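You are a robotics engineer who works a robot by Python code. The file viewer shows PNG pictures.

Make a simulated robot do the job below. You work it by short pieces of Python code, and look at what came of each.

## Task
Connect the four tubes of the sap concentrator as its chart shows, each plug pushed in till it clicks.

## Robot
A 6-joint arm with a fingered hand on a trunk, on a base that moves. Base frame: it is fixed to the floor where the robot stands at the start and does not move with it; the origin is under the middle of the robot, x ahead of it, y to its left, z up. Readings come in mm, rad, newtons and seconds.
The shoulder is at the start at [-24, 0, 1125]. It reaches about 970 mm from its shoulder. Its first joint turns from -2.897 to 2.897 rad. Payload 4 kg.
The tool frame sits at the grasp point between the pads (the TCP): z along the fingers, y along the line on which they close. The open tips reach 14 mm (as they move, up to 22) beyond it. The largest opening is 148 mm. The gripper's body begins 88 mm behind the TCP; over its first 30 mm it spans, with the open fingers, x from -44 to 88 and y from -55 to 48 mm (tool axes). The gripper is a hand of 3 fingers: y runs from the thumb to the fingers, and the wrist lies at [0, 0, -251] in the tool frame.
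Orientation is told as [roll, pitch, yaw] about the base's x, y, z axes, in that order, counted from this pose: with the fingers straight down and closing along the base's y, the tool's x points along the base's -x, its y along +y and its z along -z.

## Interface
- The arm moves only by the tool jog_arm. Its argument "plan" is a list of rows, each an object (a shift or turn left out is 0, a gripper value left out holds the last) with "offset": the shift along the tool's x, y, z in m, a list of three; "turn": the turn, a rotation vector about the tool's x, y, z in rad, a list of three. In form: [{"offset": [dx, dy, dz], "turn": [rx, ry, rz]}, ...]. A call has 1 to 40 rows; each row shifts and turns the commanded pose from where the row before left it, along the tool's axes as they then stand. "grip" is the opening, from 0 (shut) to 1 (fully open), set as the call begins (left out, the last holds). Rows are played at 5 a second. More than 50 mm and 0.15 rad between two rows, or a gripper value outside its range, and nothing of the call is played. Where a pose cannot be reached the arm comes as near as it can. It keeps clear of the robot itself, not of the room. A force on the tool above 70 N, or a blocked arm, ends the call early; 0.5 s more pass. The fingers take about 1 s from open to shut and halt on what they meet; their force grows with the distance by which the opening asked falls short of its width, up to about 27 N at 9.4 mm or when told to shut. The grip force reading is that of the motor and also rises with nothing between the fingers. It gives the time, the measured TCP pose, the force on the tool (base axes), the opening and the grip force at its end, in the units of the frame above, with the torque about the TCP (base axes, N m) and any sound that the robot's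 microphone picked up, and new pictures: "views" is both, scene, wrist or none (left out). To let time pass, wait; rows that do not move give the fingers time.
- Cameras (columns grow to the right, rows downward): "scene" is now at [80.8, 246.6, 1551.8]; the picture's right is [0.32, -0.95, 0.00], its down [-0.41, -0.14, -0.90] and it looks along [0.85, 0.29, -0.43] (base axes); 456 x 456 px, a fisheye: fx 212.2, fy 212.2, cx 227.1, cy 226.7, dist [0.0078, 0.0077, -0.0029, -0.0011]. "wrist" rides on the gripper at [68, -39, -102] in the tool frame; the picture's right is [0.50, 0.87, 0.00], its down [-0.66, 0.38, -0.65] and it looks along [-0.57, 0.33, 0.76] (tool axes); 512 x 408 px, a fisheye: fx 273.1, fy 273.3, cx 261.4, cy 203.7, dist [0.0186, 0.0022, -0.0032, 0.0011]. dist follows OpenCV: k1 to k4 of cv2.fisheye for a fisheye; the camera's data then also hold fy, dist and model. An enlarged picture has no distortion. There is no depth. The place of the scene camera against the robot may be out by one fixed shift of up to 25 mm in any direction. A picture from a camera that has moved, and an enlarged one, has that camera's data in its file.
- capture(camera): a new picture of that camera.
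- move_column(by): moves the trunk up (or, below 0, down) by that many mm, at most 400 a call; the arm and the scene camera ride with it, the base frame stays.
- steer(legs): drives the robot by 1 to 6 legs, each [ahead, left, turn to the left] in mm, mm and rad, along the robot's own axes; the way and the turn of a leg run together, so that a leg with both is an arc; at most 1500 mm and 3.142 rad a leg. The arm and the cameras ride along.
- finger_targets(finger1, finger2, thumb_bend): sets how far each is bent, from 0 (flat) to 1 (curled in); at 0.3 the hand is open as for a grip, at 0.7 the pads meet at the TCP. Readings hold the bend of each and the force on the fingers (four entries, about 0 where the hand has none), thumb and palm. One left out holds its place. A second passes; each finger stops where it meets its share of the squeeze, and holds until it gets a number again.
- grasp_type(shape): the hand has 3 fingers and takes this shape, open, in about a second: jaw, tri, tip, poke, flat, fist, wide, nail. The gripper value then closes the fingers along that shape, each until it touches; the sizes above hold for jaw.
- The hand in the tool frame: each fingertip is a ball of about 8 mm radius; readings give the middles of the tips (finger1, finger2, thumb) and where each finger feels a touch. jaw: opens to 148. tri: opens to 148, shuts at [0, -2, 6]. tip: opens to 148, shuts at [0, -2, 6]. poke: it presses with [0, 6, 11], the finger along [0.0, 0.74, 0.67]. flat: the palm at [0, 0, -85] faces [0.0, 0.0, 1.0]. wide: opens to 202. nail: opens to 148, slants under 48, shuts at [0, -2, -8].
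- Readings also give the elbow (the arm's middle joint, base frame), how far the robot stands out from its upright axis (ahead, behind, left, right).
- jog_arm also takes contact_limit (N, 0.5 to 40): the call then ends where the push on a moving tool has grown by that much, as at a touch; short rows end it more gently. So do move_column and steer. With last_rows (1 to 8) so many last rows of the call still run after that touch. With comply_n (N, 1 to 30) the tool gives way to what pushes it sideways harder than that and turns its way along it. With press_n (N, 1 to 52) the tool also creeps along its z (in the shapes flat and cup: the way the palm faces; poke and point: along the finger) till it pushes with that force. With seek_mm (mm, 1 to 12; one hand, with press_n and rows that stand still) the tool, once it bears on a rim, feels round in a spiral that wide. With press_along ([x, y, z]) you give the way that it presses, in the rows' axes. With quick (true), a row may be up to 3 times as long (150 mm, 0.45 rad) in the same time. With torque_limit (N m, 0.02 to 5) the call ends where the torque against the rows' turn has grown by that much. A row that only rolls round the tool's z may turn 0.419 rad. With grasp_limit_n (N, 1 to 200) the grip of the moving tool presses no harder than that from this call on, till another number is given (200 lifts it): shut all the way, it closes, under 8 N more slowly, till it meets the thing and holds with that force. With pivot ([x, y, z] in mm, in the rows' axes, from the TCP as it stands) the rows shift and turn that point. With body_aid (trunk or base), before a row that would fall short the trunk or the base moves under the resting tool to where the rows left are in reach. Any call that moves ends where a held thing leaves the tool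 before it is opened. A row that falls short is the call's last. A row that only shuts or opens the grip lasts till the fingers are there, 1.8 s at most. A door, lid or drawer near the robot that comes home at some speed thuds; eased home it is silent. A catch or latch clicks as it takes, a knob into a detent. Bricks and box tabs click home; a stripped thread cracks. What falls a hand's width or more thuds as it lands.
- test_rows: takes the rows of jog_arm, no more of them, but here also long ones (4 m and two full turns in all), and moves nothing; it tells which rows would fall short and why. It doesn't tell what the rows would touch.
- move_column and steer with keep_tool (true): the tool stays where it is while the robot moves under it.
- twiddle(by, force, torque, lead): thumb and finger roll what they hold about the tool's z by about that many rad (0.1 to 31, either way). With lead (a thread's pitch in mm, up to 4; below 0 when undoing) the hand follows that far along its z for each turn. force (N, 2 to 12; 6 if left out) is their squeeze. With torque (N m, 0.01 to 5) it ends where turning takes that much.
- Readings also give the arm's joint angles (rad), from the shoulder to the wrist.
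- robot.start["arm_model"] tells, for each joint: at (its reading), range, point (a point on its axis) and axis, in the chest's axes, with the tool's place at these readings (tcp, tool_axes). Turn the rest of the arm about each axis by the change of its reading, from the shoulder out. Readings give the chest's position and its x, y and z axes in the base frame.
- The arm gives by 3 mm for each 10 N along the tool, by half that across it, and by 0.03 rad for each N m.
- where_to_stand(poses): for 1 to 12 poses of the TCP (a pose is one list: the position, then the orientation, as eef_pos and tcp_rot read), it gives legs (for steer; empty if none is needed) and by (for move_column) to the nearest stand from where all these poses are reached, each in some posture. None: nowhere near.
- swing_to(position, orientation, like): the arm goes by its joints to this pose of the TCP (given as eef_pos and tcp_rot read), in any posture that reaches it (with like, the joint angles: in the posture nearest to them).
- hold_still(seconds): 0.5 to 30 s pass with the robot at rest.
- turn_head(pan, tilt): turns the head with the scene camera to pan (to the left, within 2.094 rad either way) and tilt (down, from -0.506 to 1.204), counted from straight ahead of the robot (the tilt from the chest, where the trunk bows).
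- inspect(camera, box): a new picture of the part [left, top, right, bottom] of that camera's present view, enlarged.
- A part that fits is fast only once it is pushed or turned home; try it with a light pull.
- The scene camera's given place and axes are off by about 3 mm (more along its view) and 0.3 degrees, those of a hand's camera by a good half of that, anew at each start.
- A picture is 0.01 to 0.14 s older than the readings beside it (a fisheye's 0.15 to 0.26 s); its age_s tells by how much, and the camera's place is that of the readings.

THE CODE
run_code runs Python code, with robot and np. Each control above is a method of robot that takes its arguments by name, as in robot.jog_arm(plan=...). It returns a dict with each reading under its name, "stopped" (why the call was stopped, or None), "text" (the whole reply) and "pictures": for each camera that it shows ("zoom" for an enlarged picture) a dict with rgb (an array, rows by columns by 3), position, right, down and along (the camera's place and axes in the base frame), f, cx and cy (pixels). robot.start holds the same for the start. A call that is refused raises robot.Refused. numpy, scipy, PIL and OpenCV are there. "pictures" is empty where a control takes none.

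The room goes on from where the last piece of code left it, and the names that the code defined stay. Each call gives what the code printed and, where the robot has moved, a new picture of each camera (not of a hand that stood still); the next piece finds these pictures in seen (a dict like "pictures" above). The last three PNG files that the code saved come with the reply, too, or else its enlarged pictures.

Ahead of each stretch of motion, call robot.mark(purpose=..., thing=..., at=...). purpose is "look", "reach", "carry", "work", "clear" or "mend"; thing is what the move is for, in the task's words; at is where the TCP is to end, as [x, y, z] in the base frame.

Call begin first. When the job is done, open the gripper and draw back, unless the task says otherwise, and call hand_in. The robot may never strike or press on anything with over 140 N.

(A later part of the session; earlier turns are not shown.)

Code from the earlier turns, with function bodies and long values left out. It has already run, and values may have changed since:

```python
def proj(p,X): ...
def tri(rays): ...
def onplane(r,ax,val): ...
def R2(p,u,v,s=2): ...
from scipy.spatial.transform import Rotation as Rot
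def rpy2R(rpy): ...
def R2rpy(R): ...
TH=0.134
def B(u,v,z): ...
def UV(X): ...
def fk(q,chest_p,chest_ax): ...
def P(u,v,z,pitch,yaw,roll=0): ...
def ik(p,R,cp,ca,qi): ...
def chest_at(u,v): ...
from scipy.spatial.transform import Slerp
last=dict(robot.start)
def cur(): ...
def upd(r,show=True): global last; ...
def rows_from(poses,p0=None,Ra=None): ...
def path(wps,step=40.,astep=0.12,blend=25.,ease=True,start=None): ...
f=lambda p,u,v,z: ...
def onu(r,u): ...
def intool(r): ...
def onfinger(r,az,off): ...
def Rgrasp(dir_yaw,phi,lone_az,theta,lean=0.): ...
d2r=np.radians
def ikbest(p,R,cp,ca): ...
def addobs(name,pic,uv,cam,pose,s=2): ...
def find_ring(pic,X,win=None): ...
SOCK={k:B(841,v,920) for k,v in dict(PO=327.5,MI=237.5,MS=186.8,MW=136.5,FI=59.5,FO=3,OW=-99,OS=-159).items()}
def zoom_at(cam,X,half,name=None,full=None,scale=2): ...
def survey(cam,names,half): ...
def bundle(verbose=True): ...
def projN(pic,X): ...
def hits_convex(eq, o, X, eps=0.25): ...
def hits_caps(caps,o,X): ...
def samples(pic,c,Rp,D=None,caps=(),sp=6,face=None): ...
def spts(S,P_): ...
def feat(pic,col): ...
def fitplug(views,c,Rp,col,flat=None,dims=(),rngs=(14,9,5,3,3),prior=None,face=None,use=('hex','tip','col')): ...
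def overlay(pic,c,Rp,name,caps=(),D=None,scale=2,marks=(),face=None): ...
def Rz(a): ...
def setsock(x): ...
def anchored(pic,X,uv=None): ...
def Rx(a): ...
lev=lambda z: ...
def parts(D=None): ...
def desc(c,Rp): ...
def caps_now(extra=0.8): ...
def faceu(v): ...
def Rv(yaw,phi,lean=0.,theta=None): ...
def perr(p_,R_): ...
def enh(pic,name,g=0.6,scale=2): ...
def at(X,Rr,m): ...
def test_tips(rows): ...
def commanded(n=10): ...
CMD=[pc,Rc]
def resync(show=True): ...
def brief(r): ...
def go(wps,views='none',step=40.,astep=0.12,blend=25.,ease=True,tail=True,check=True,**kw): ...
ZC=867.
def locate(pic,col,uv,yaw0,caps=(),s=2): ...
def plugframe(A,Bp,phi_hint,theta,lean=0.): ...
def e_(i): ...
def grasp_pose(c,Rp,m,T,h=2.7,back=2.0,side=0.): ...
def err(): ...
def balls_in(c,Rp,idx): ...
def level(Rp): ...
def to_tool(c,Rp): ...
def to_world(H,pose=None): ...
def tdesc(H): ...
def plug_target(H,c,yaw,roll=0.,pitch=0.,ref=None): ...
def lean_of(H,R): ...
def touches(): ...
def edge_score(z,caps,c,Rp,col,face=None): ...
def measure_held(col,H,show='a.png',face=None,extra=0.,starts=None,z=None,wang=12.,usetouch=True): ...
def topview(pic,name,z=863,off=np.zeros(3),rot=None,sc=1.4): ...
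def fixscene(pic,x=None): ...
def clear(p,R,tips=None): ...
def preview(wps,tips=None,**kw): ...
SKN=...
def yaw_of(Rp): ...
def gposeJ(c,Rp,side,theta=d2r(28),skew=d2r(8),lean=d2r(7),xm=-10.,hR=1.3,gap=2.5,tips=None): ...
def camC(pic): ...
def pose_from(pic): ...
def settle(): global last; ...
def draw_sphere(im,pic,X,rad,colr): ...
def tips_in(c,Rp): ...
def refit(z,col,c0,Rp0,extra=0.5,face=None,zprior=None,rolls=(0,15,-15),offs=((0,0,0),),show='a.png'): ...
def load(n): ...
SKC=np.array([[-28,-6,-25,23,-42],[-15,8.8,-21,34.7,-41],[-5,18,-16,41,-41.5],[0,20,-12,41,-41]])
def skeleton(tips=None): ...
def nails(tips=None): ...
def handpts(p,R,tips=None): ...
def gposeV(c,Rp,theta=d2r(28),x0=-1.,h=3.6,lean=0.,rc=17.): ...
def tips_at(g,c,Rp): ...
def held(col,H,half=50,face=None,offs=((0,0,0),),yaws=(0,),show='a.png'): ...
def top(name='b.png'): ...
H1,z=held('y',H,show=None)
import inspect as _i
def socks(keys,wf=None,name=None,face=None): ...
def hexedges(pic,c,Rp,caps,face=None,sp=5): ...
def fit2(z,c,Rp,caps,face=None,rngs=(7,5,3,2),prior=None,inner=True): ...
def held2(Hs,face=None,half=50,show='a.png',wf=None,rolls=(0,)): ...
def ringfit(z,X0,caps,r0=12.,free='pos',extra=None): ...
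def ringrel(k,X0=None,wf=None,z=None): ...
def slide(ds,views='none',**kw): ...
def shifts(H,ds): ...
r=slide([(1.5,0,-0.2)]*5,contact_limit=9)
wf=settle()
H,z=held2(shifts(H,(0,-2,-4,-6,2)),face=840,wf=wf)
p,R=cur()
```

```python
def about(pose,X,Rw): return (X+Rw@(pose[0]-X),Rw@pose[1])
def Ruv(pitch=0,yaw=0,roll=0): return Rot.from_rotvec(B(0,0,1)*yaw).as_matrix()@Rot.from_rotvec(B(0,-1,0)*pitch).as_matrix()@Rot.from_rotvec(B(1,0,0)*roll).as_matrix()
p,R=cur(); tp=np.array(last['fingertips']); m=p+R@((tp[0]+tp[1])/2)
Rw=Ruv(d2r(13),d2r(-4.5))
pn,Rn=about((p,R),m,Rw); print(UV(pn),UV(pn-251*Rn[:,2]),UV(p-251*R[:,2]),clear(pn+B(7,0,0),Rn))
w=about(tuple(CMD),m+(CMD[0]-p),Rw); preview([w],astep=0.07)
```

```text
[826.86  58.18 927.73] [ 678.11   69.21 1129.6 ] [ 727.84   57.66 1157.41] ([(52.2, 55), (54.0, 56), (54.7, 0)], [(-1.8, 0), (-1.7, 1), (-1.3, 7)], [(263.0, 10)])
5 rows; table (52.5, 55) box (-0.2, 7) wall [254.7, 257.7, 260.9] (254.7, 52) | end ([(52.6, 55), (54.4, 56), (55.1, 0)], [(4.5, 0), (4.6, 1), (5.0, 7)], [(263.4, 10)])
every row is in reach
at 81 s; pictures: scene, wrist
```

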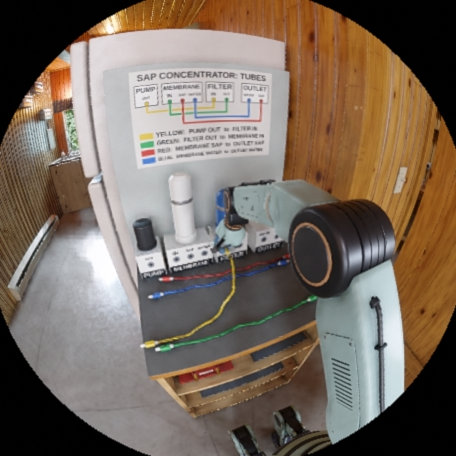

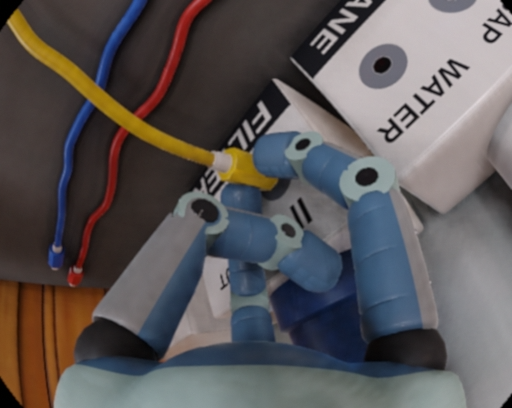

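```python
r=go([w],astep=0.07)
r=slide([(2,0,0)]*6,contact_limit=17)
wf=settle()
Hs=[to_tool(B(u_,58.3,918.5),Rz(TH)@Rx(d2r(-6))) for u_ in(823,825,827)]
H,z=held2(Hs,face=840,wf=wf)
for k in('MW',): ringrel(k,SOCK[k]+B(1,0,0.5),wf)
```

```text
t 82.6 stopped None uvz [825.8  58.3 928. ] F [-6.7  1.   0. ] M [0.0, 0.09, 0.01] bend [0.7, 0.72, 1.0] ff [13.3, 13.9, 0.0, 0.1, 0.1, 0.0] grip 14.2 
   tips [[13.0, -2.8, 3.1], [-11.2, -5.2, 1.0], [0.1, 29.6, -38.1]] q [0.035, 0.353, 0.0, 1.55, -0.047, 0.4, -0.035]
   >> ['touch: [[8.0, -3.6, 4.9], [-5.7, -5.0, 6.2], -]']
pose error uvz [-1.8 -0.2 -0.1] rot mrad [4.5 4.  0.6]
t 84.1 stopped None uvz [833.4  57.7 928.9] F [-14.6   0.1   1.7] M [0.01, 0.07, 0.02] bend [0.71, 0.72, 1.0] ff [16.6, 15.1, 0.0, 0.1, 0.1, 0.0] grip 15.9 
   tips [[12.9, -5.8, 2.5], [-12.2, -7.7, 0.9], [0.1, 29.6, -38.1]] q [0.033, 0.375, 0.0, 1.51, -0.051, 0.421, -0.035]
   >> ['touch: [[7.6, -7.5, 3.4], [-6.6, -6.1, 4.9], -]', 'heard: snap']
pose error uvz [-6.2 -0.8  0.8] rot mrad [0.5 4.9 0.5]
uvz [825.3  59.1 918.7] yaw 4.4 pitch 4.7 roll -6.7 tip [852.1  61.2 920.9] (67.6, 122, 0.62) in tool c [  0.5 -13.7   2.2] az 86.7 tilt 31.1
uvz [827.5  59.  918.7] yaw 4.1 pitch 3.9 roll -7.0 tip [854.3  61.  920.5] (65.5, 129, 0.72) in tool c [  0.4 -12.    3.6] az 87.0 tilt 31.9
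uvz [824.3  58.9 918.6] yaw 5.6 pitch 5.1 roll -6.9 tip [851.1  61.5 921. ] (55.8, 129, 0.81) in tool c [  0.4 -14.6   1.8] az 85.4 tilt 30.5
tips [array([ 7.3, 12.3,  3.6]), array([  3.4, -12.5,   5.5])] touch [array([6.1, 7. , 2.2]), array([ 7.4, -7.3,  2.8])]
MW [841.5 135.7 919.1] (121, 0.22)
at 84 s; pictures: scene, wrist, a.png
```

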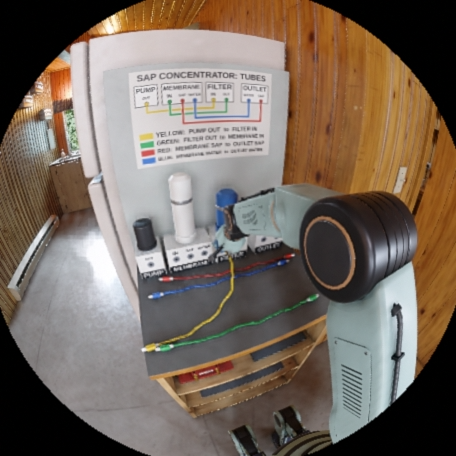

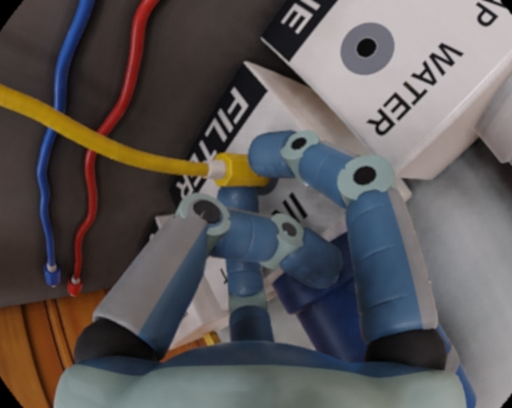

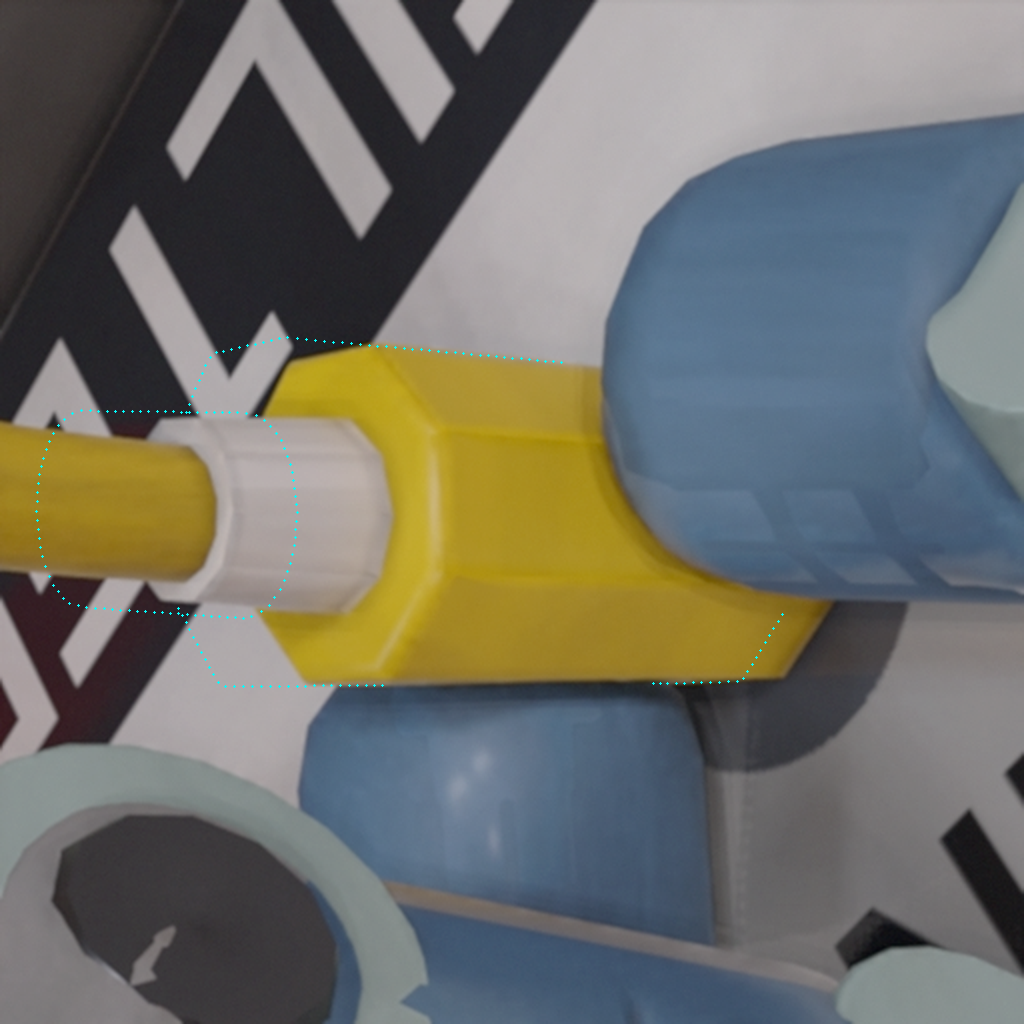

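```python
Hs=[to_tool(B(u_,59,919),Rz(TH)@Rx(d2r(-6))) for u_ in(828,829,830)]
H,z=held2(Hs,face=841.5,wf=wf,show=None)
r=slide([(-3,0,0)]*3+[(-1.5,0,0)])
wf=settle(); Hs=[to_tool(B(u_,59,919),Rz(TH)@Rx(d2r(-6))) for u_ in(827,828,829,830)]
H,z=held2(Hs,face=841.5,wf=wf)
for k in('MW',): ringrel(k,SOCK[k]+B(1,0,0.5),wf)
```

```text
uvz [830.5  57.9 917.7] yaw 0.5 pitch 1.4 roll -7.7 tip [857.5  58.2 918.3] (105.8, 165, 0.54) in tool c [ -0.7 -10.2   6.2] az 91.1 tilt 34.7
uvz [830.4  58.  917.7] yaw 0.5 pitch 1.5 roll -7.7 tip [857.4  58.2 918.4] (104.8, 168, 0.58) in tool c [ -0.6 -10.2   6.1] az 91.1 tilt 34.6
uvz [830.5  57.9 917.6] yaw 0.5 pitch 1.3 roll -7.7 tip [857.5  58.1 918.3] (104.8, 163, 0.54) in tool c [ -0.7 -10.2   6.2] az 91.1 tilt 34.8
tips [array([ 1.2, 14. ,  4.6]), array([ -0.9, -11.1,   6.6])] touch [array([0.5, 8.5, 3.3]), array([ 2.7, -5.6,  3.9])]
t 85.1 stopped None uvz [829.3  58.5 929.1] F [-2.1  0.2 -1.8] M [-0.01, 0.03, 0.02] bend [0.7, 0.71, 1.0] ff [12.5, 12.6, 0.0, 0.0, 0.0, 0.1] grip 12.1 
   tips [[13.0, -1.5, 3.4], [-10.2, -2.7, 2.4], [0.1, 29.6, -38.1]] q [0.035, 0.356, 0.0, 1.545, -0.052, 0.398, -0.033]
   >> ['touch: [[8.1, -3.1, 5.1], [-7.2, -3.3, 7.2], -]']
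pose error uvz [0.1 0.1 1. ] rot mrad [-0.4 -0.1 -1.1]
uvz [828.8  57.7 917.6] yaw 1.0 pitch 1.7 roll -5.8 tip [855.7  58.1 918.4] (133.0, 198, 0.38) in tool c [ 0.2 -7.5  6.8] az 90.3 tilt 34.9
uvz [829.7  56.8 916.8] yaw 0.6 pitch 1.7 roll -8.1 tip [856.7  57.1 917.6] (94.7, 162, 0.47) in tool c [-0.7 -7.3  8.1] az 90.7 tilt 34.9
uvz [830.7  57.9 918.1] yaw -1.4 pitch 0.5 roll -6.5 tip [857.7  57.3 918.3] (76.6, 122, 0.51) in tool c [ 0.3 -5.6  7.6] az 93.1 tilt 36.2
tips [array([ 2.8, 13.3,  5.4]), array([ 1.3, -9.9,  7.2])] touch [array([2.5, 8.2, 3.5]), array([ 3.6, -7.2,  2.7])]
MW [840.9 134.7 918.1] (121, 0.22)
at 85 s; pictures: scene, wrist, a.png
```

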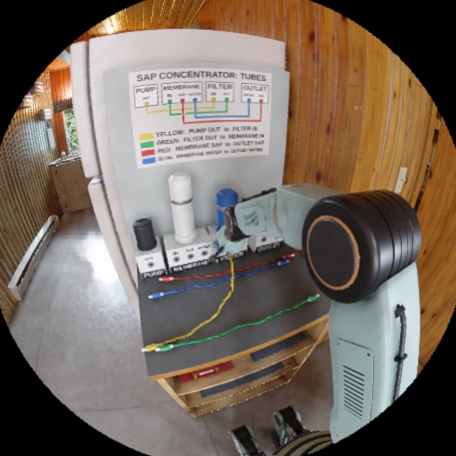

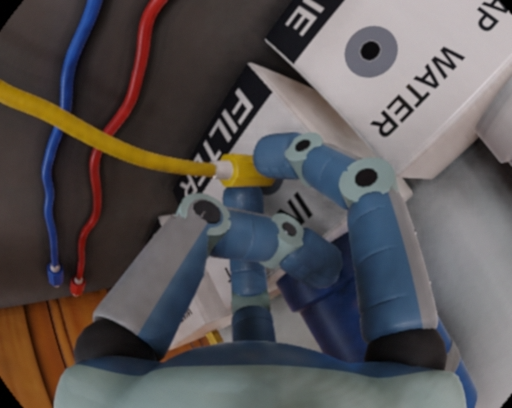

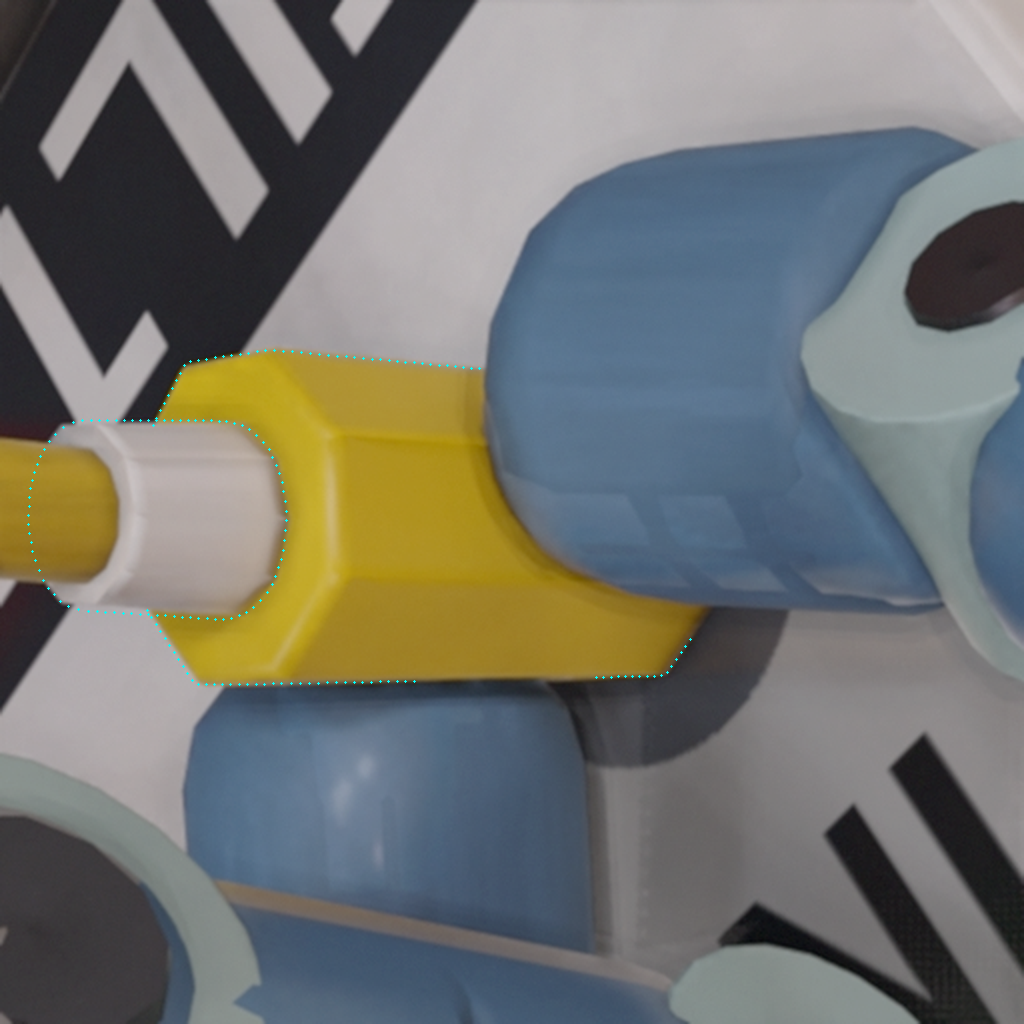

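```python
r=slide([(-3,0,0)]*2)
wf=settle(); Hs=[to_tool(B(u_,58,918),Rz(TH)@Rx(d2r(-6))) for u_ in(826,827,828,829)]
H,z=held2(Hs,face=841,wf=wf)
for k in('MW',): ringrel(k,SOCK[k]+B(1,0,0.5),wf)
_=top()
```

```text
t 85.8 stopped None uvz [824.1  59.  927.8] F [ 3.8 -2.3 -0.9] M [-0.04, 0.01, -0.03] bend [0.69, 0.7, 1.0] ff [10.4, 12.6, 0.1, 0.1, 0.1, 0.0] grip 12.0 
   tips [[11.8, 2.1, 3.7], [-12.3, 0.0, 4.3], [0.1, 29.6, -38.1]] q [0.031, 0.346, 0.0, 1.567, -0.063, 0.384, -0.023]
   >> ['touch: [[7.8, 1.6, 6.4], [-7.8, 0.1, 8.9], -]']
pose error uvz [ 1.   0.6 -0.3] rot mrad [-1.4 -2.1 -1. ]
uvz [828.   59.1 919.7] yaw 1.0 pitch 1.8 roll -6.6 tip [855.   59.6 920.5] (125.8, 183, 0.39) in tool c [-1.1 -2.8  8.8] az 90.4 tilt 34.8
uvz [829.4  58.1 918.7] yaw 2.5 pitch 3.4 roll -9.8 tip [856.4  59.3 920.3] (103.2, 156, 0.54) in tool c [-2.1 -2.3 10.5] az 88.7 tilt 33.0
uvz [827.5  59.1 919.7] yaw 1.2 pitch 2.0 roll -8.0 tip [854.4  59.7 920.7] (92.8, 145, 0.41) in tool c [-1.1 -3.2  8.5] az 90.1 tilt 34.5
tips [array([ 0.9, 13.4,  6.1]), array([ -0.4, -10.8,   6.1])] touch [array([2.1, 9.2, 3.9]), array([ 2.4, -6.5,  2.2])]
MW [839.8 136.1 920.1] (120, 0.23)
at 86 s; pictures: scene, wrist, a.png, b.png
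```

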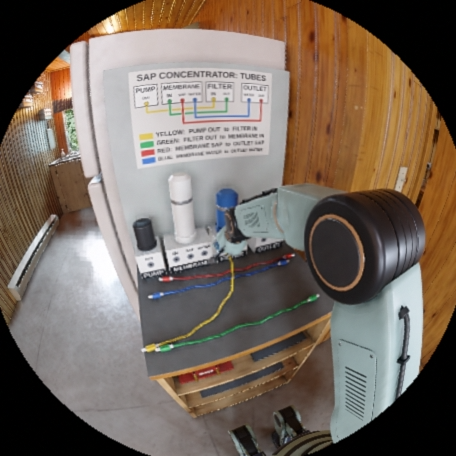

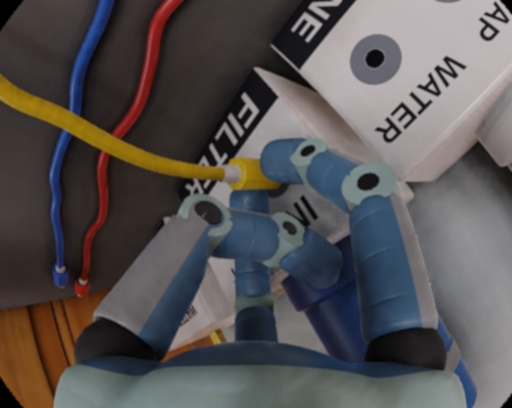

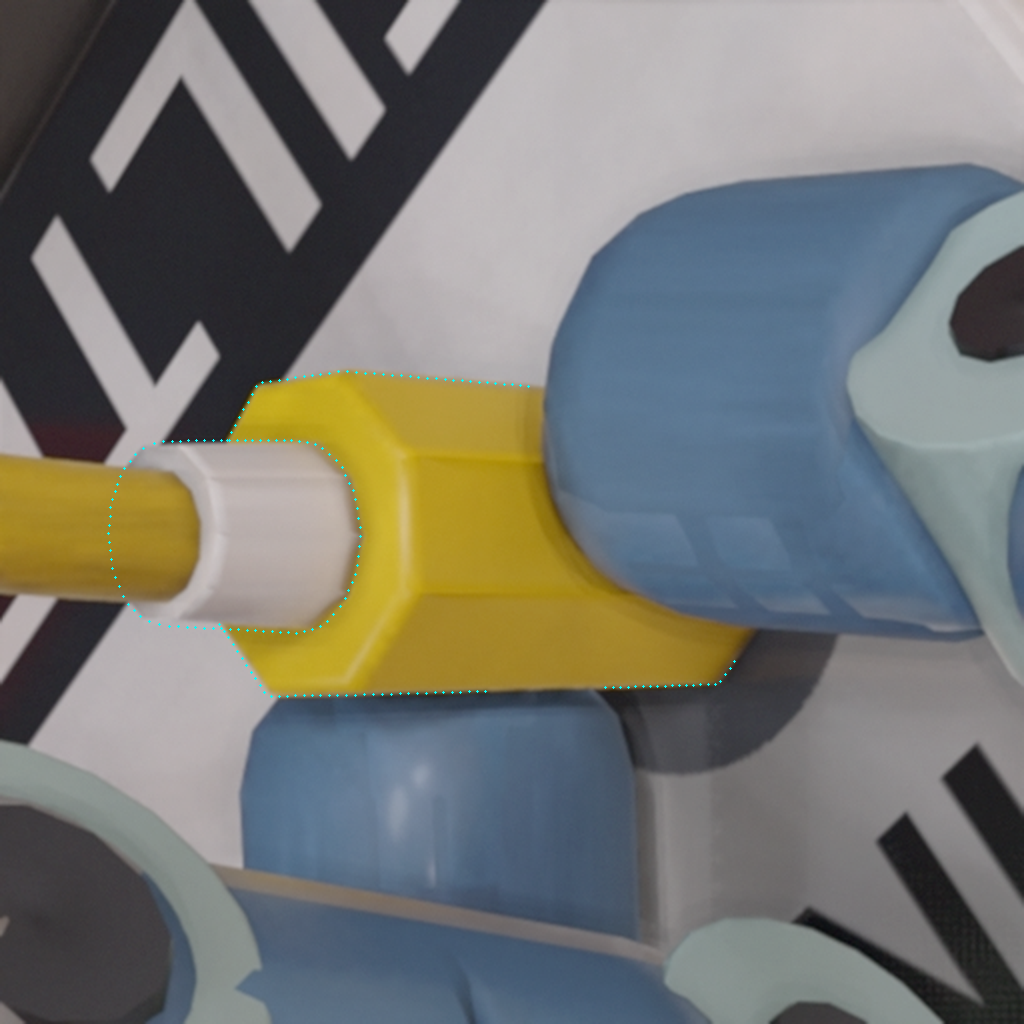

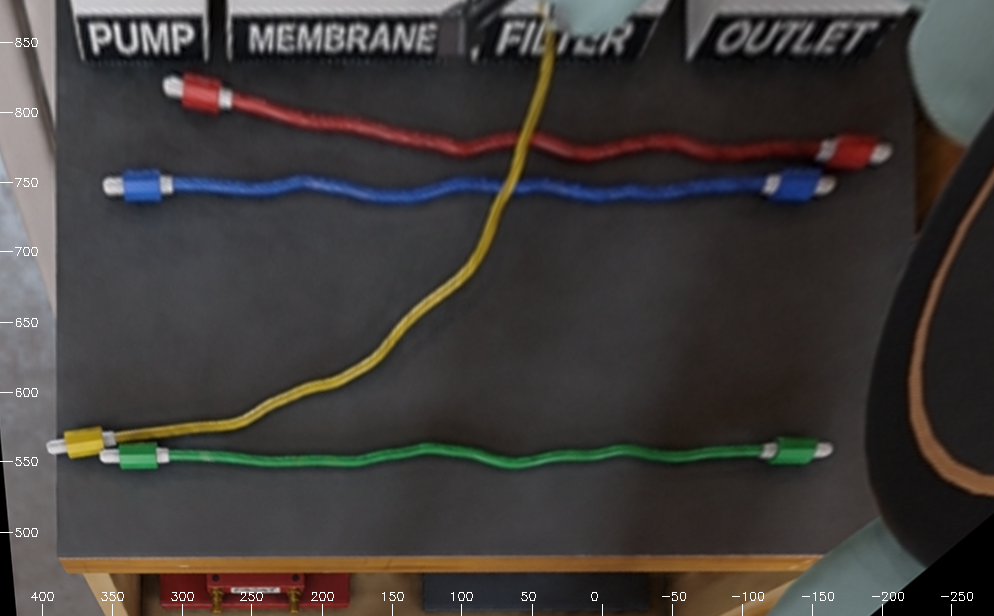

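```python
robot.mark(purpose='clear',thing='yellow plug in FILTER IN',at=[float(x) for x in CMD[0]+B(-30,0,40)])
r=upd(robot.finger_targets(finger1=0.655,finger2=0.655),False); brief(r)
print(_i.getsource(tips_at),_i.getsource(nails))
print(tips_at(0.61))
```

```text
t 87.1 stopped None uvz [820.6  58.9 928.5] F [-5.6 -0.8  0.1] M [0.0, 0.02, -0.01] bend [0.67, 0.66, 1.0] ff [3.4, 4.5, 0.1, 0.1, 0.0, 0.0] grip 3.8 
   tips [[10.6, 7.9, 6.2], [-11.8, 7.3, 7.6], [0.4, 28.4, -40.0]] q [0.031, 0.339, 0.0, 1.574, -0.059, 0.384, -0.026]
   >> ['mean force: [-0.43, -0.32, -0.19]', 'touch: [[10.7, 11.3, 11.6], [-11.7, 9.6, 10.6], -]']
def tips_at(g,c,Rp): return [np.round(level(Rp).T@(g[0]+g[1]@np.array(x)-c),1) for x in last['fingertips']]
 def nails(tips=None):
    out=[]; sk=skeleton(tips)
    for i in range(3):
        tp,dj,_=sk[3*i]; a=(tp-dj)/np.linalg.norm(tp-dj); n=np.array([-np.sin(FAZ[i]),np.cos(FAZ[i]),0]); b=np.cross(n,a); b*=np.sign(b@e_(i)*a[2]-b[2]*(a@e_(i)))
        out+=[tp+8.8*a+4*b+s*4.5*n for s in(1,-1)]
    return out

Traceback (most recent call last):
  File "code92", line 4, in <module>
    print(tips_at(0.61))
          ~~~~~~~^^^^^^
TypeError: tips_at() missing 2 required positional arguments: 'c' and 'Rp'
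at 87 s; pictures: scene, wrist
```

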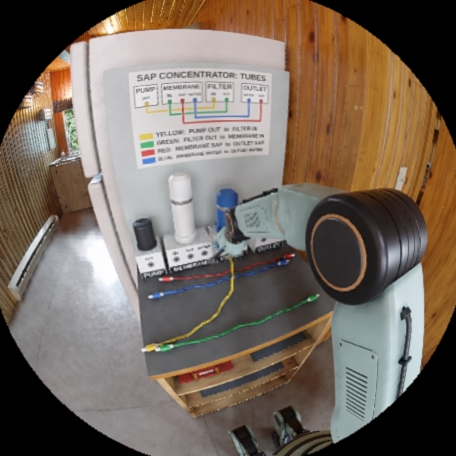

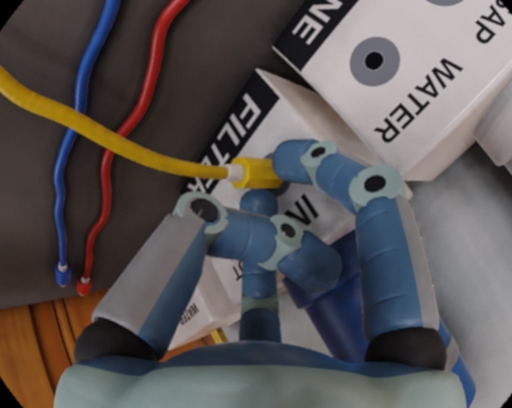

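```python
TIPS61=[[21.0,12.1,8.5],[-21.0,12.1,8.5],[0,28.5,-39.5]]
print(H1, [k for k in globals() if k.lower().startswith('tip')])
def gposeW(c,Rp,theta,x0,h,lean=0.,zt=7.5,rc=15.):
    Rt=Rgrasp(yaw_of(Rp),np.pi/2,0.,theta,lean); m=np.array([0,rc/2,zt]); return (c+level(Rp)@np.array([x0,0,h])-Rt@m,Rt)
cB=B(745,328.5,867); RB=Rz(TH+d2r(93))
for th in(28,33,36):
    g=gposeW(cB,RB,d2r(th),-4,2.4)
    print(th,'open',clear(*g,TIPS61),'shut',clear(*g,[[12.9,7.5,7.5],[-12.9,7.5,7.5],[0,28.5,-39.5]])[0],[np.round(level(RB).T@(g[0]+g[1]@np.array(x)-cB),1) for x in TIPS61[:1]+[[12.9,4.4,4.7]]])
print(SKN,SKC)
```

```text
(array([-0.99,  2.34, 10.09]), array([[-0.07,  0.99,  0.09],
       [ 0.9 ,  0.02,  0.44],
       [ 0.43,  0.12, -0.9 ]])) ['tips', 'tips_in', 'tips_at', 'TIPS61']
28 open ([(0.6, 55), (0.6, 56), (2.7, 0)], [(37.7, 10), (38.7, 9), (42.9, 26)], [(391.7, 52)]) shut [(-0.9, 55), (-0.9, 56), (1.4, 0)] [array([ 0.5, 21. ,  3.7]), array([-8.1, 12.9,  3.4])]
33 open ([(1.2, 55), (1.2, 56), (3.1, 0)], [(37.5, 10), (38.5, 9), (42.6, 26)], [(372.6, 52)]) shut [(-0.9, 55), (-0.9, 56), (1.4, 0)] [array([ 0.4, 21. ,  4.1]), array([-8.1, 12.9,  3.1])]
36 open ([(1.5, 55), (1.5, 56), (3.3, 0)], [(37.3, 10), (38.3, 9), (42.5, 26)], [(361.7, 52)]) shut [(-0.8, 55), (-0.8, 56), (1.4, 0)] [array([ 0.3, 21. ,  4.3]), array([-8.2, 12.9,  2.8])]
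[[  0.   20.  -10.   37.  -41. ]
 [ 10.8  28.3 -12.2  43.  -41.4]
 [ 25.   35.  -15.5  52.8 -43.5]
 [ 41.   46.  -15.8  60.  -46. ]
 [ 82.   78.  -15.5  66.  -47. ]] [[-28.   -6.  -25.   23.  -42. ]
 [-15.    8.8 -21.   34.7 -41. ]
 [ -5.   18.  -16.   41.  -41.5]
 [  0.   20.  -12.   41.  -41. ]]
at 87 s; pictures: none, as the robot has not moved
```

```python
TH33=d2r(33)
g=gposeW(cB,RB,TH33,-4,2.4)
pre=(g[0]+B(0,-8,38),g[1])
w1=(CMD[0]+B(-12,0,2),CMD[1]); w2=(CMD[0]+B(-26,1,30),CMD[1])
Rm=Slerp([0,1],Rot.from_matrix([CMD[1],g[1]]))(0.5).as_matrix()
w3=(B(752,190,965),Rm)
preview([w1,w2,w3,pre],tips=[[14.5,8.4,7.5],[-14.5,8.4,7.5],[0,28.5,-39.5]],step=30,blend=10)
pp=path([w1,w2,w3,pre],30,0.12,10,start=tuple(CMD))
for x in pp[:6]: print(np.round(UV(x[0]),1))
```

```text
17 rows; table (37.6, 55) box (9.7, 6) wall [261.3, 264.0, 267.4] (261.3, 10) | end ([(37.6, 55), (37.6, 56), (39.9, 0)], [(41.9, 10), (42.9, 9), (44.3, 52)], [(364.6, 52)])
every row is in reach
[810.3  58.6 934.2]
[797.6  61.4 956. ]
[790.6  78.3 959.1]
[784.2  96.8 960.1]
[777.8 115.3 961.1]
[771.4 133.8 962. ]
at 87 s; pictures: scene, wrist
```

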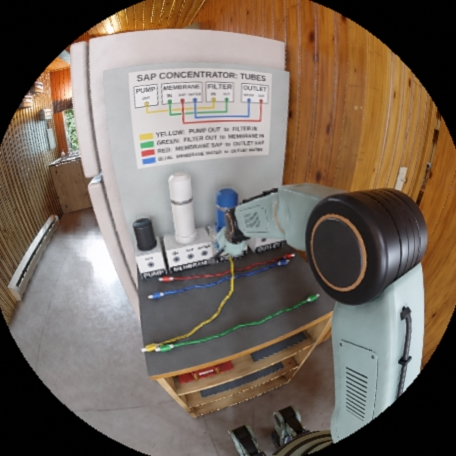

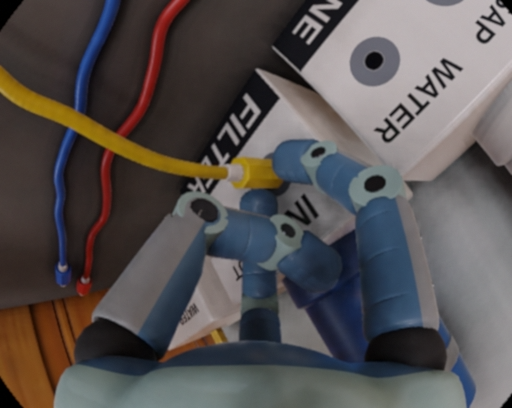

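```python
robot.mark(purpose='reach',thing='blue tube, left plug',at=[float(x) for x in g[0]])
r=go([w1,w2,w3,pre],step=30,blend=10)
r=upd(robot.finger_targets(finger1=0.61,finger2=0.61),False); brief(r)
def lying(col,c0,Rp0,half=50,show='a.png',wf=None,offs=((0,0),),yaws=(0,),zp=None):
    wf=wf or settle(); z=zoom_at('wrist',c0,half,None,wf); caps=caps_now(0.5); out=[]
    for off in offs:
      for dy in yaws:
        cs=c0+level(Rp0)@np.array([off[0],off[1],0.])
        try:
            c,Rp,D,q=fitplug([(z,caps)],cs,Rz(d2r(dy))@level(Rp0),col,flat=ZC,rngs=(25,14,9,5,3))
            c,Rp,q=fit2(z,c,Rp,caps,prior=lambda c,R:[(c[2]-ZC)*(zp or 0.3),R[2,0]*20]); out.append((q[0],c,Rp,q))
        except Exception as e: print(e)
    out.sort(key=lambda x:-x[0])
    for sc,c,Rp,q in out[:2]: print(col,desc(c,Rp),q)
    sc,c,Rp,q=out[0]
    if show:
        zz=dict(z); zz['rgb']=(255*(z['rgb']/255.)**0.7).astype(np.uint8); overlay(zz,c,Rp,show,caps=caps)
    return c,Rp
cB,RB=lying('b',cB,RB,offs=((0,0),(3,0),(-3,0)))
_=top()
```

```text
t 88.0 stopped stopped in row 3: the held thing left the tool; the commanded pose is now the measured one uvz [813.5  59.8 936.2] F [-0.  -0.3  0. ] M [0.0, 0.01, 0.01] bend [0.65, 0.65, 1.0] ff [0.0, 0.0, 0.0, 0.0, 0.0, 0.1] grip 0.2 
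   tips [[15.3, 8.7, 6.1], [-15.9, 8.6, 5.9], [0.1, 28.9, -38.2]] q [0.033, 0.302, 0.0, 1.614, -0.056, 0.379, -0.03]
   >> ['stopped in row 3: the held thing left the tool; the commanded pose is now the measured one']
commanded vs tracked [  64.9 -246.9   26.3] [   -4.3  -105.1 -1598.9] fit 0.47
pose error uvz [2.8 0.5 0.3] rot mrad [-0.2 -1.7 -0.9]
t 89.0 stopped None uvz [810.2  59.6 936. ] F [ 0.4  0.3 -0.1] M [0.02, -0.04, 0.01] bend [0.61, 0.61, 1.0] ff [0.0, 0.0, 0.1, 0.0, 0.0, 0.0] grip 0.0 
   tips [[21.0, 11.6, 6.0], [-20.4, 12.4, 5.9], [0.2, 29.3, -37.3]] q [0.033, 0.302, 0.0, 1.614, -0.056, 0.377, -0.03]
   >> ['mean force: [0.04, 0.38, 0.03]']
Traceback (most recent call last):
  File "code95", line 19, in <module>
    cB,RB=lying('b',cB,RB,offs=((0,0),(3,0),(-3,0)))
          ~~~~~^^^^^^^^^^^^^^^^^^^^^^^^^^^^^^^^^^^^^
  File "code95", line 5, in lying
    wf=wf or settle(); z=zoom_at('wrist',c0,half,None,wf); caps=caps_now(0.5); out=[]
                         ~~~~~~~^^^^^^^^^^^^^^^^^^^^^^^^^
  File "code16", line 22, in zoom_at
    return zoom(cam,[int(round(b)) for b in box],name,scale)
  File "code2", line 5, in zoom
    r=robot.inspect(camera=cam,box=box); p=r['pictures']['zoom']
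Refused: -254 is not a number from 0 to 408
at 89 s; pictures: scene, wrist
```

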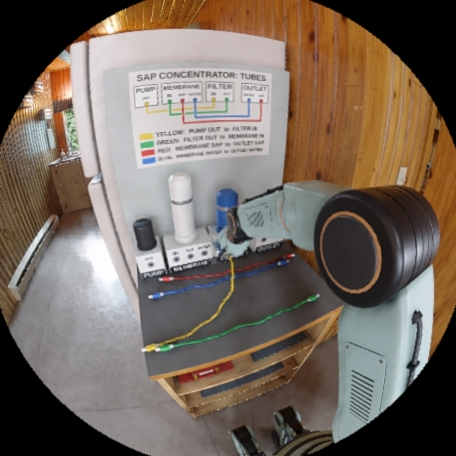

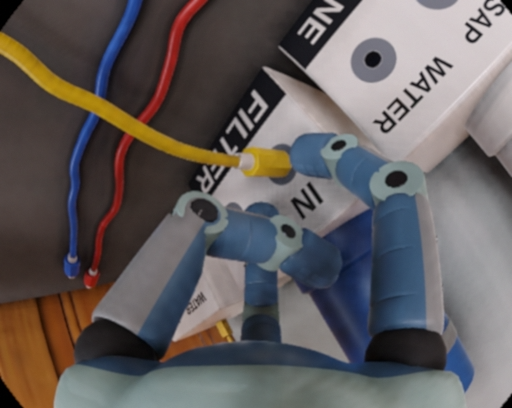

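```python
wf=settle(); zz=zoom_at('wrist',B(832,59,919),50,'c.png',wf)
TIPS61=[list(x) for x in last['fingertips']]
g=gposeW(cB,RB,TH33,-4,2.4,zt=6.0); pre=(g[0]+B(0,-8,38),g[1])
w2=(B(797,62,957),CMD[1])
r=go([w2,w3,pre],step=30,blend=12)
assert not r['stopped']
cB,RB=lying('b',cB,RB,offs=((0,0),(3,0),(-3,0)))
_=top()
```

```text
t 92.9 stopped None uvz [745.4 306.  909.7] F [ 0.3 -0.3  0.2] M [0.0, -0.02, 0.0] bend [0.61, 0.61, 1.0] ff [0.0, 0.0, 0.0, 0.0, 0.0, 0.0] grip 0.0 
   tips [[21.0, 11.6, 6.0], [-20.4, 12.4, 5.9], [0.2, 29.3, -37.3]] q [-0.143, 0.581, 0.0, 1.173, 0.588, 1.192, -1.71]
pose error uvz [-0.4 -1.   1.4] rot mrad [-0.8 -3.   0.6]
b uvz [744.3 327.4 868.3] yaw 91.8 pitch 0.5 roll 0.0 (223.5, 314, 0.21)
b uvz [744.3 327.4 868.3] yaw 91.8 pitch 0.5 roll 0.0 (223.5, 314, 0.21)
at 93 s; pictures: scene, wrist, c.png, a.png, b.png
```

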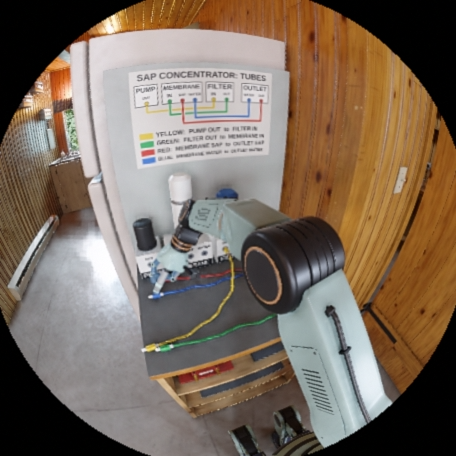

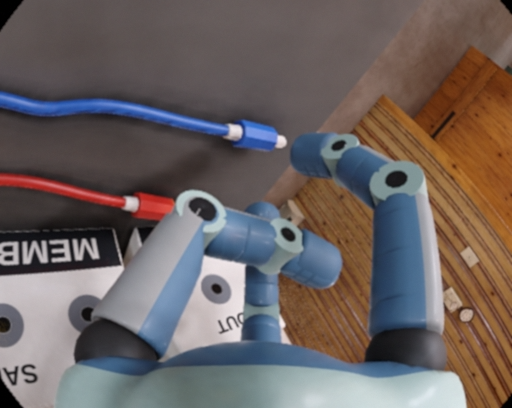

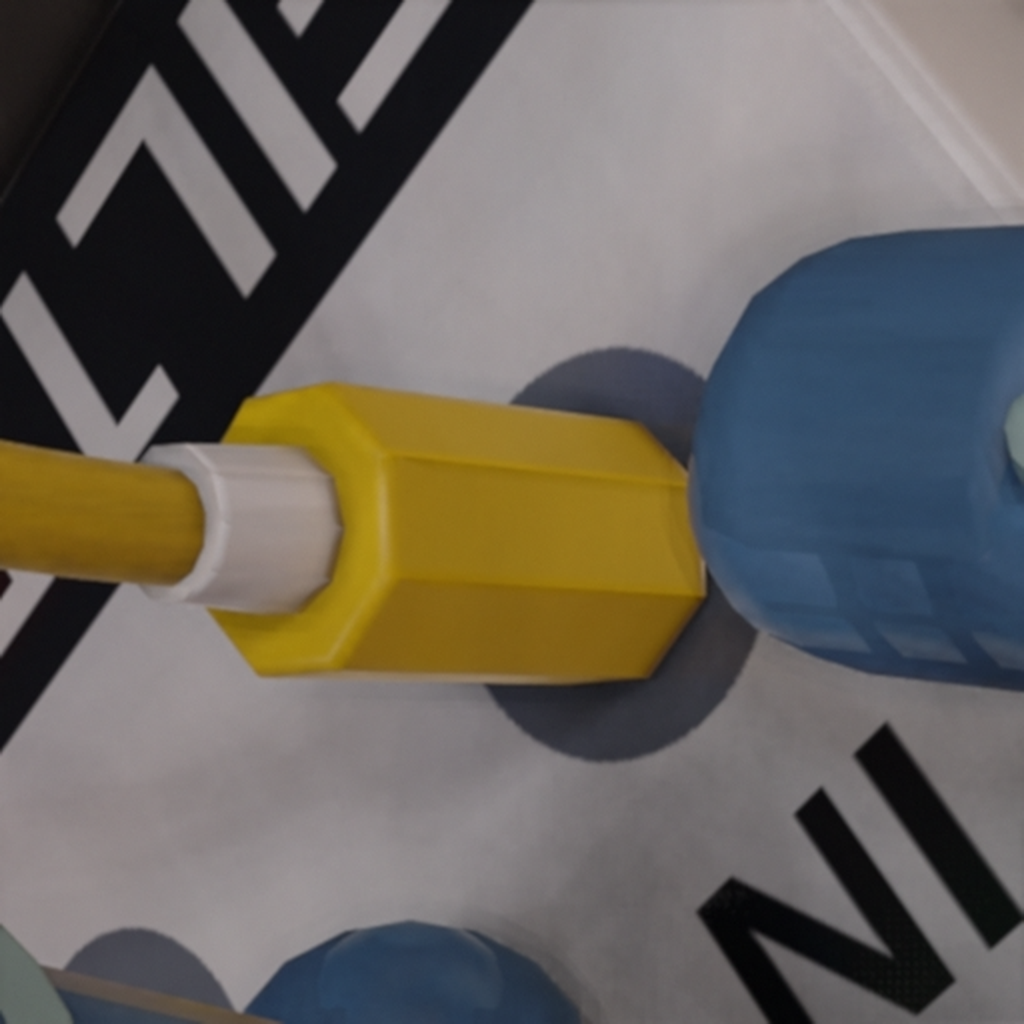

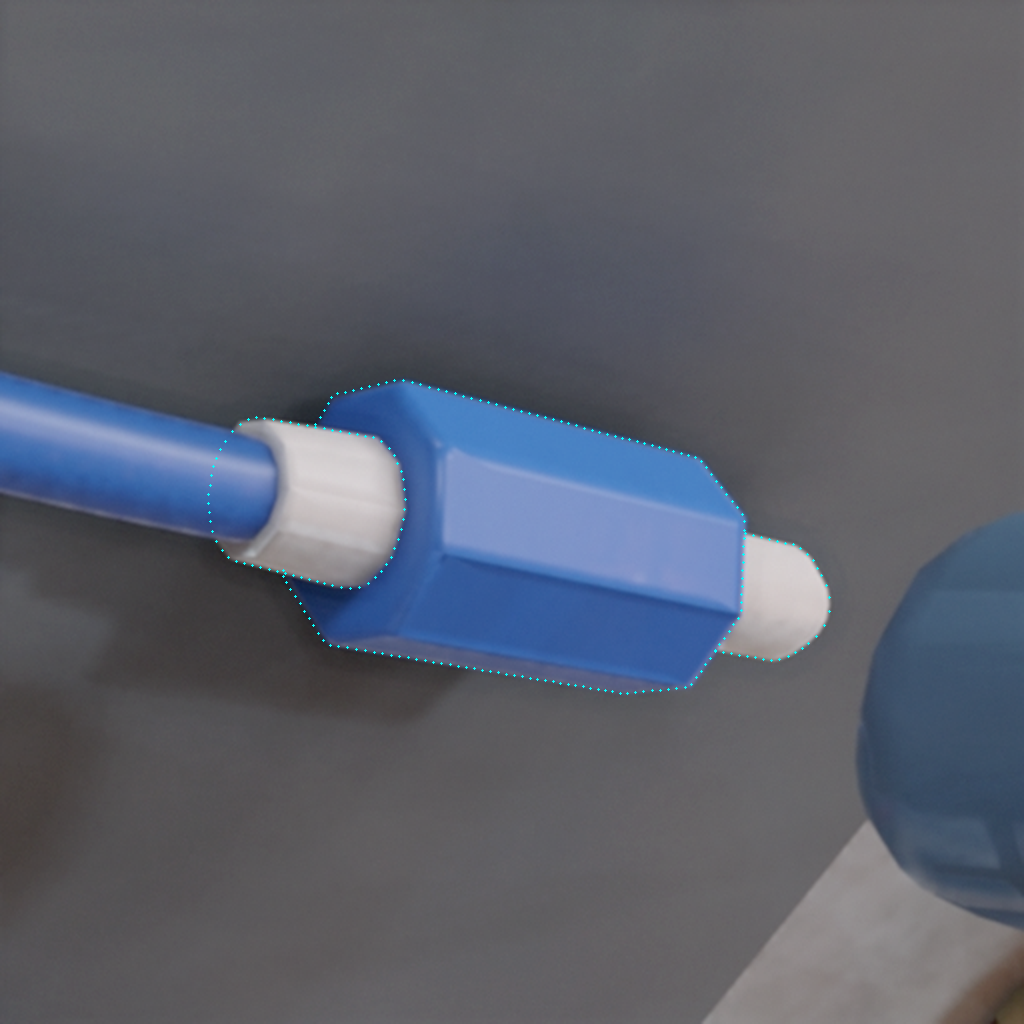

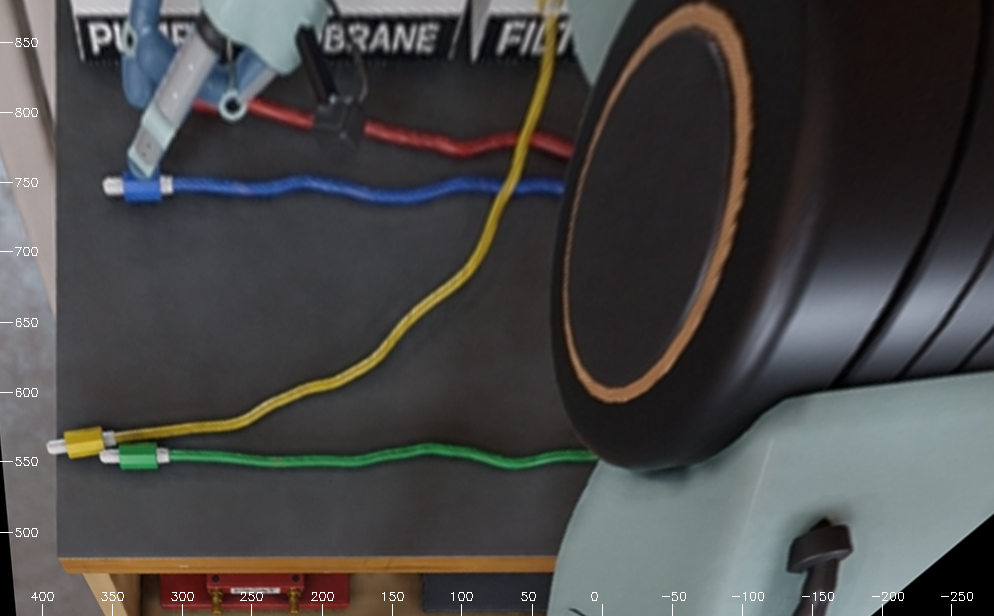

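```python
g=gposeW(cB,RB,TH33,-3.5,2.0,zt=6.0)
r=go([g],step=16)
cB,RB=lying('b',cB,RB)
p,R=cur(); print('tips',tips_in(cB,RB)[:2],'meet',np.round(level(RB).T@(p+R@np.array([0,7.5,6.])-cB),1),clear(p,R)[0])
```

```text
t 94.1 stopped None uvz [746.1 313.8 871.2] F [-0.2  0.8 -0.2] M [-0.02, 0.05, 0.0] bend [0.61, 0.61, 1.0] ff [0.0, 0.0, 0.0, 0.1, 0.0, 0.0] grip 0.0 
   tips [[21.0, 11.6, 6.0], [-20.4, 12.4, 5.9], [0.2, 29.3, -37.3]] q [-0.157, 0.616, 0.0, 1.22, 0.609, 1.108, -1.733]
pose error uvz [ 1.4 -0.5 -0. ] rot mrad [-1.9 -3.1  0.8]
b uvz [744.8 328.7 866.9] yaw 92.1 pitch 0.6 roll -0.3 (186.1, 258, 0.4)
tips [array([ 0.8, 20.6,  6.8]), array([  1.2, -20.8,   7.3])] meet [-2.7 -0.3  4.6] [(3.7, 55), (4.3, 56), (5.7, 0)]
at 94 s; pictures: scene, wrist, a.png
```

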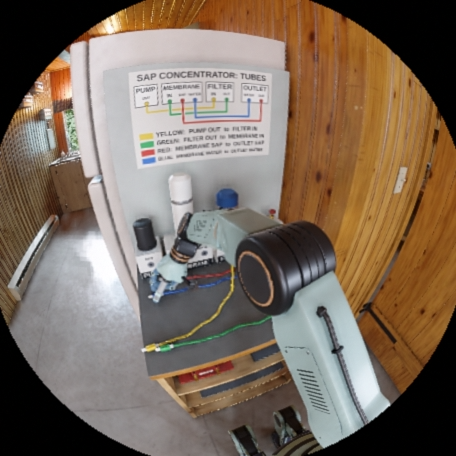

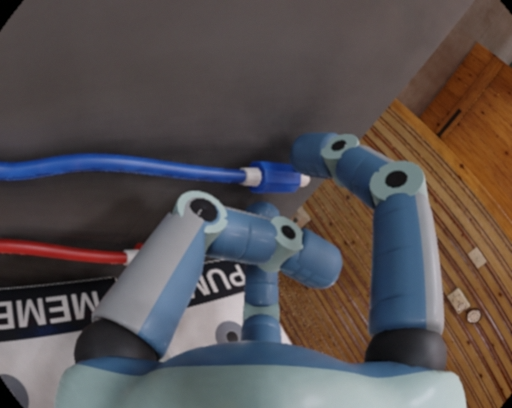

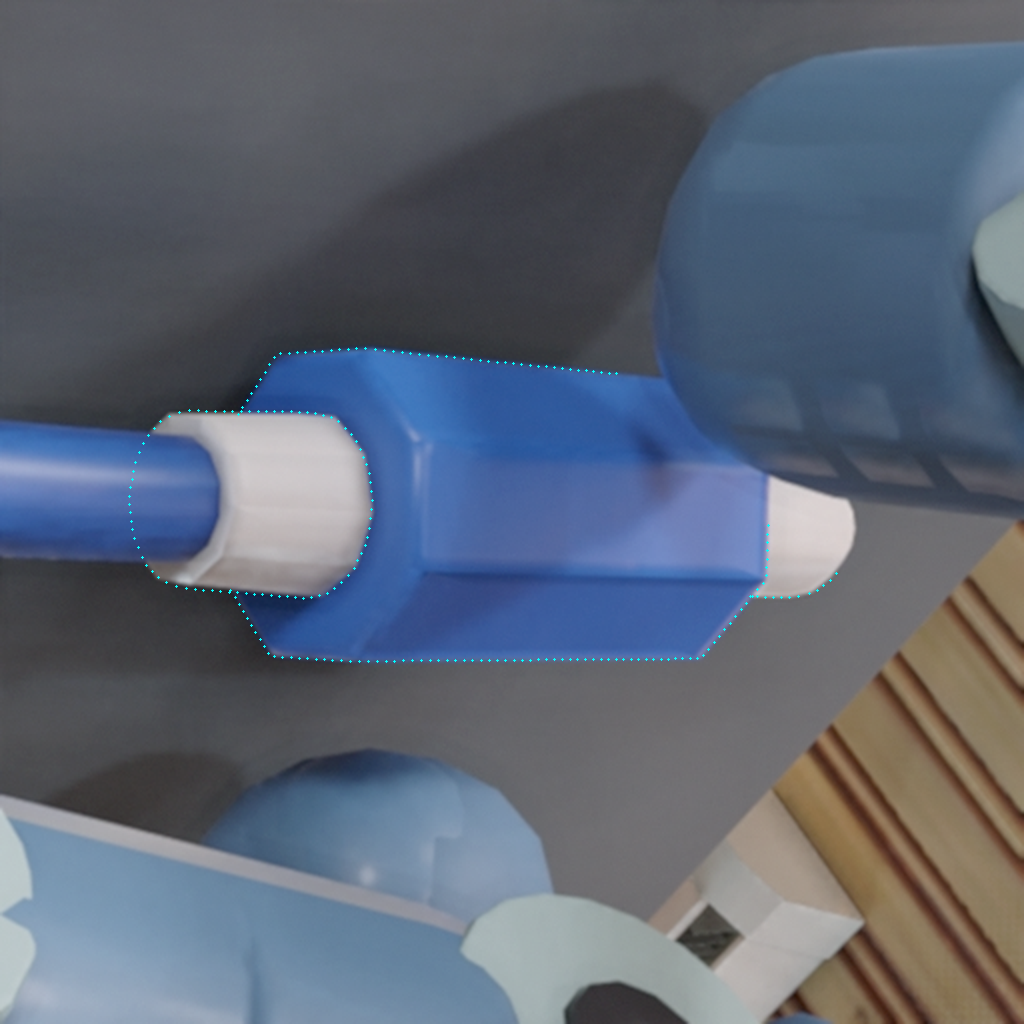

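```python
r=slide([(0,-1.0,-2.2)])
cB,RB=lying('b',cB,RB,show=None)
def meet(c,Rp):
    p,R=cur(); m=level(Rp).T@(p+R@np.array([0,7.5,6.])-c); print('tips',tips_in(c,Rp)[:2],'meet',np.round(m,1),clear(p,R)[0]); return m
m=meet(cB,RB)
if m[2]<3.5 and abs(m[1])<2:
    r=upd(robot.finger_targets(finger1=0.755,finger2=0.755),False); brief(r)
    wf=settle(); H0=to_tool(cB,RB); H,z=held2(shifts(H0,(0,-2,-4,-6)),wf=wf)
```

```text
t 94.5 stopped None uvz [746.5 312.9 870. ] F [ 0.   0.1 -0.1] M [-0.01, -0.01, 0.02] bend [0.61, 0.61, 1.0] ff [0.0, 0.0, 0.0, 0.1, 0.0, 0.0] grip 0.1 
   tips [[21.0, 11.6, 6.0], [-20.4, 12.4, 5.9], [0.2, 29.3, -37.3]] q [-0.152, 0.618, 0.0, 1.223, 0.611, 1.105, -1.738]
pose error uvz [ 1.8 -0.5  1. ] rot mrad [-1.9 -3.1  0.8]
b uvz [745.  326.4 867.3] yaw 92.0 pitch 0.7 roll -0.2 (179.3, 266, 0.4)
tips [array([ 0.8, 20.8,  5. ]), array([  1.3, -20.6,   5.5])] meet [-2.7 -0.2  2.8] [(2.3, 55), (2.8, 56), (4.3, 0)]
t 95.7 stopped None uvz [746.3 313.9 872. ] F [0.3 2.  4.3] M [0.07, -0.05, 0.0] bend [0.68, 0.67, 1.0] ff [9.0, 11.3, 0.0, 0.0, 0.0, 0.0] grip 10.0 
   tips [[11.7, 4.1, 4.4], [-13.8, 5.3, 7.1], [0.2, 29.3, -37.3]] q [-0.154, 0.614, 0.0, 1.223, 0.614, 1.107, -1.738]
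   >> ['mean force: [-0.15, 0.95, 2.58]', 'touch: [[7.4, 4.4, 5.7], [-10.0, 2.7, 7.7], -]']
uvz [743.  316.7 868.7] yaw 89.9 pitch -6.6 roll -2.5 tip [743.  343.5 865.6] (51.3, 104, 0.68) in tool c [ 4.5 -0.6  4.5] az 92.4 tilt 39.7
uvz [747.2 323.8 865. ] yaw 89.2 pitch -5.6 roll -4.6 tip [747.6 350.7 862.3] (49.9, 81, 0.4) in tool c [ 0.   3.3 11.4] az 93.3 tilt 38.7
uvz [746.3 326.4 865.5] yaw 94.3 pitch -0.8 roll -5.1 tip [744.3 353.3 865.2] (45.9, 73, 0.52) in tool c [ 0.9  5.7 12.3] az 87.1 tilt 33.8
tips [array([3.6, 7.3, 2.6]), array([  6.9, -18.1,   1.1])] touch [array([4.7, 3.1, 1.7]), array([  5. , -14.3,  -0.9])]
at 96 s; pictures: scene, wrist, a.png
```

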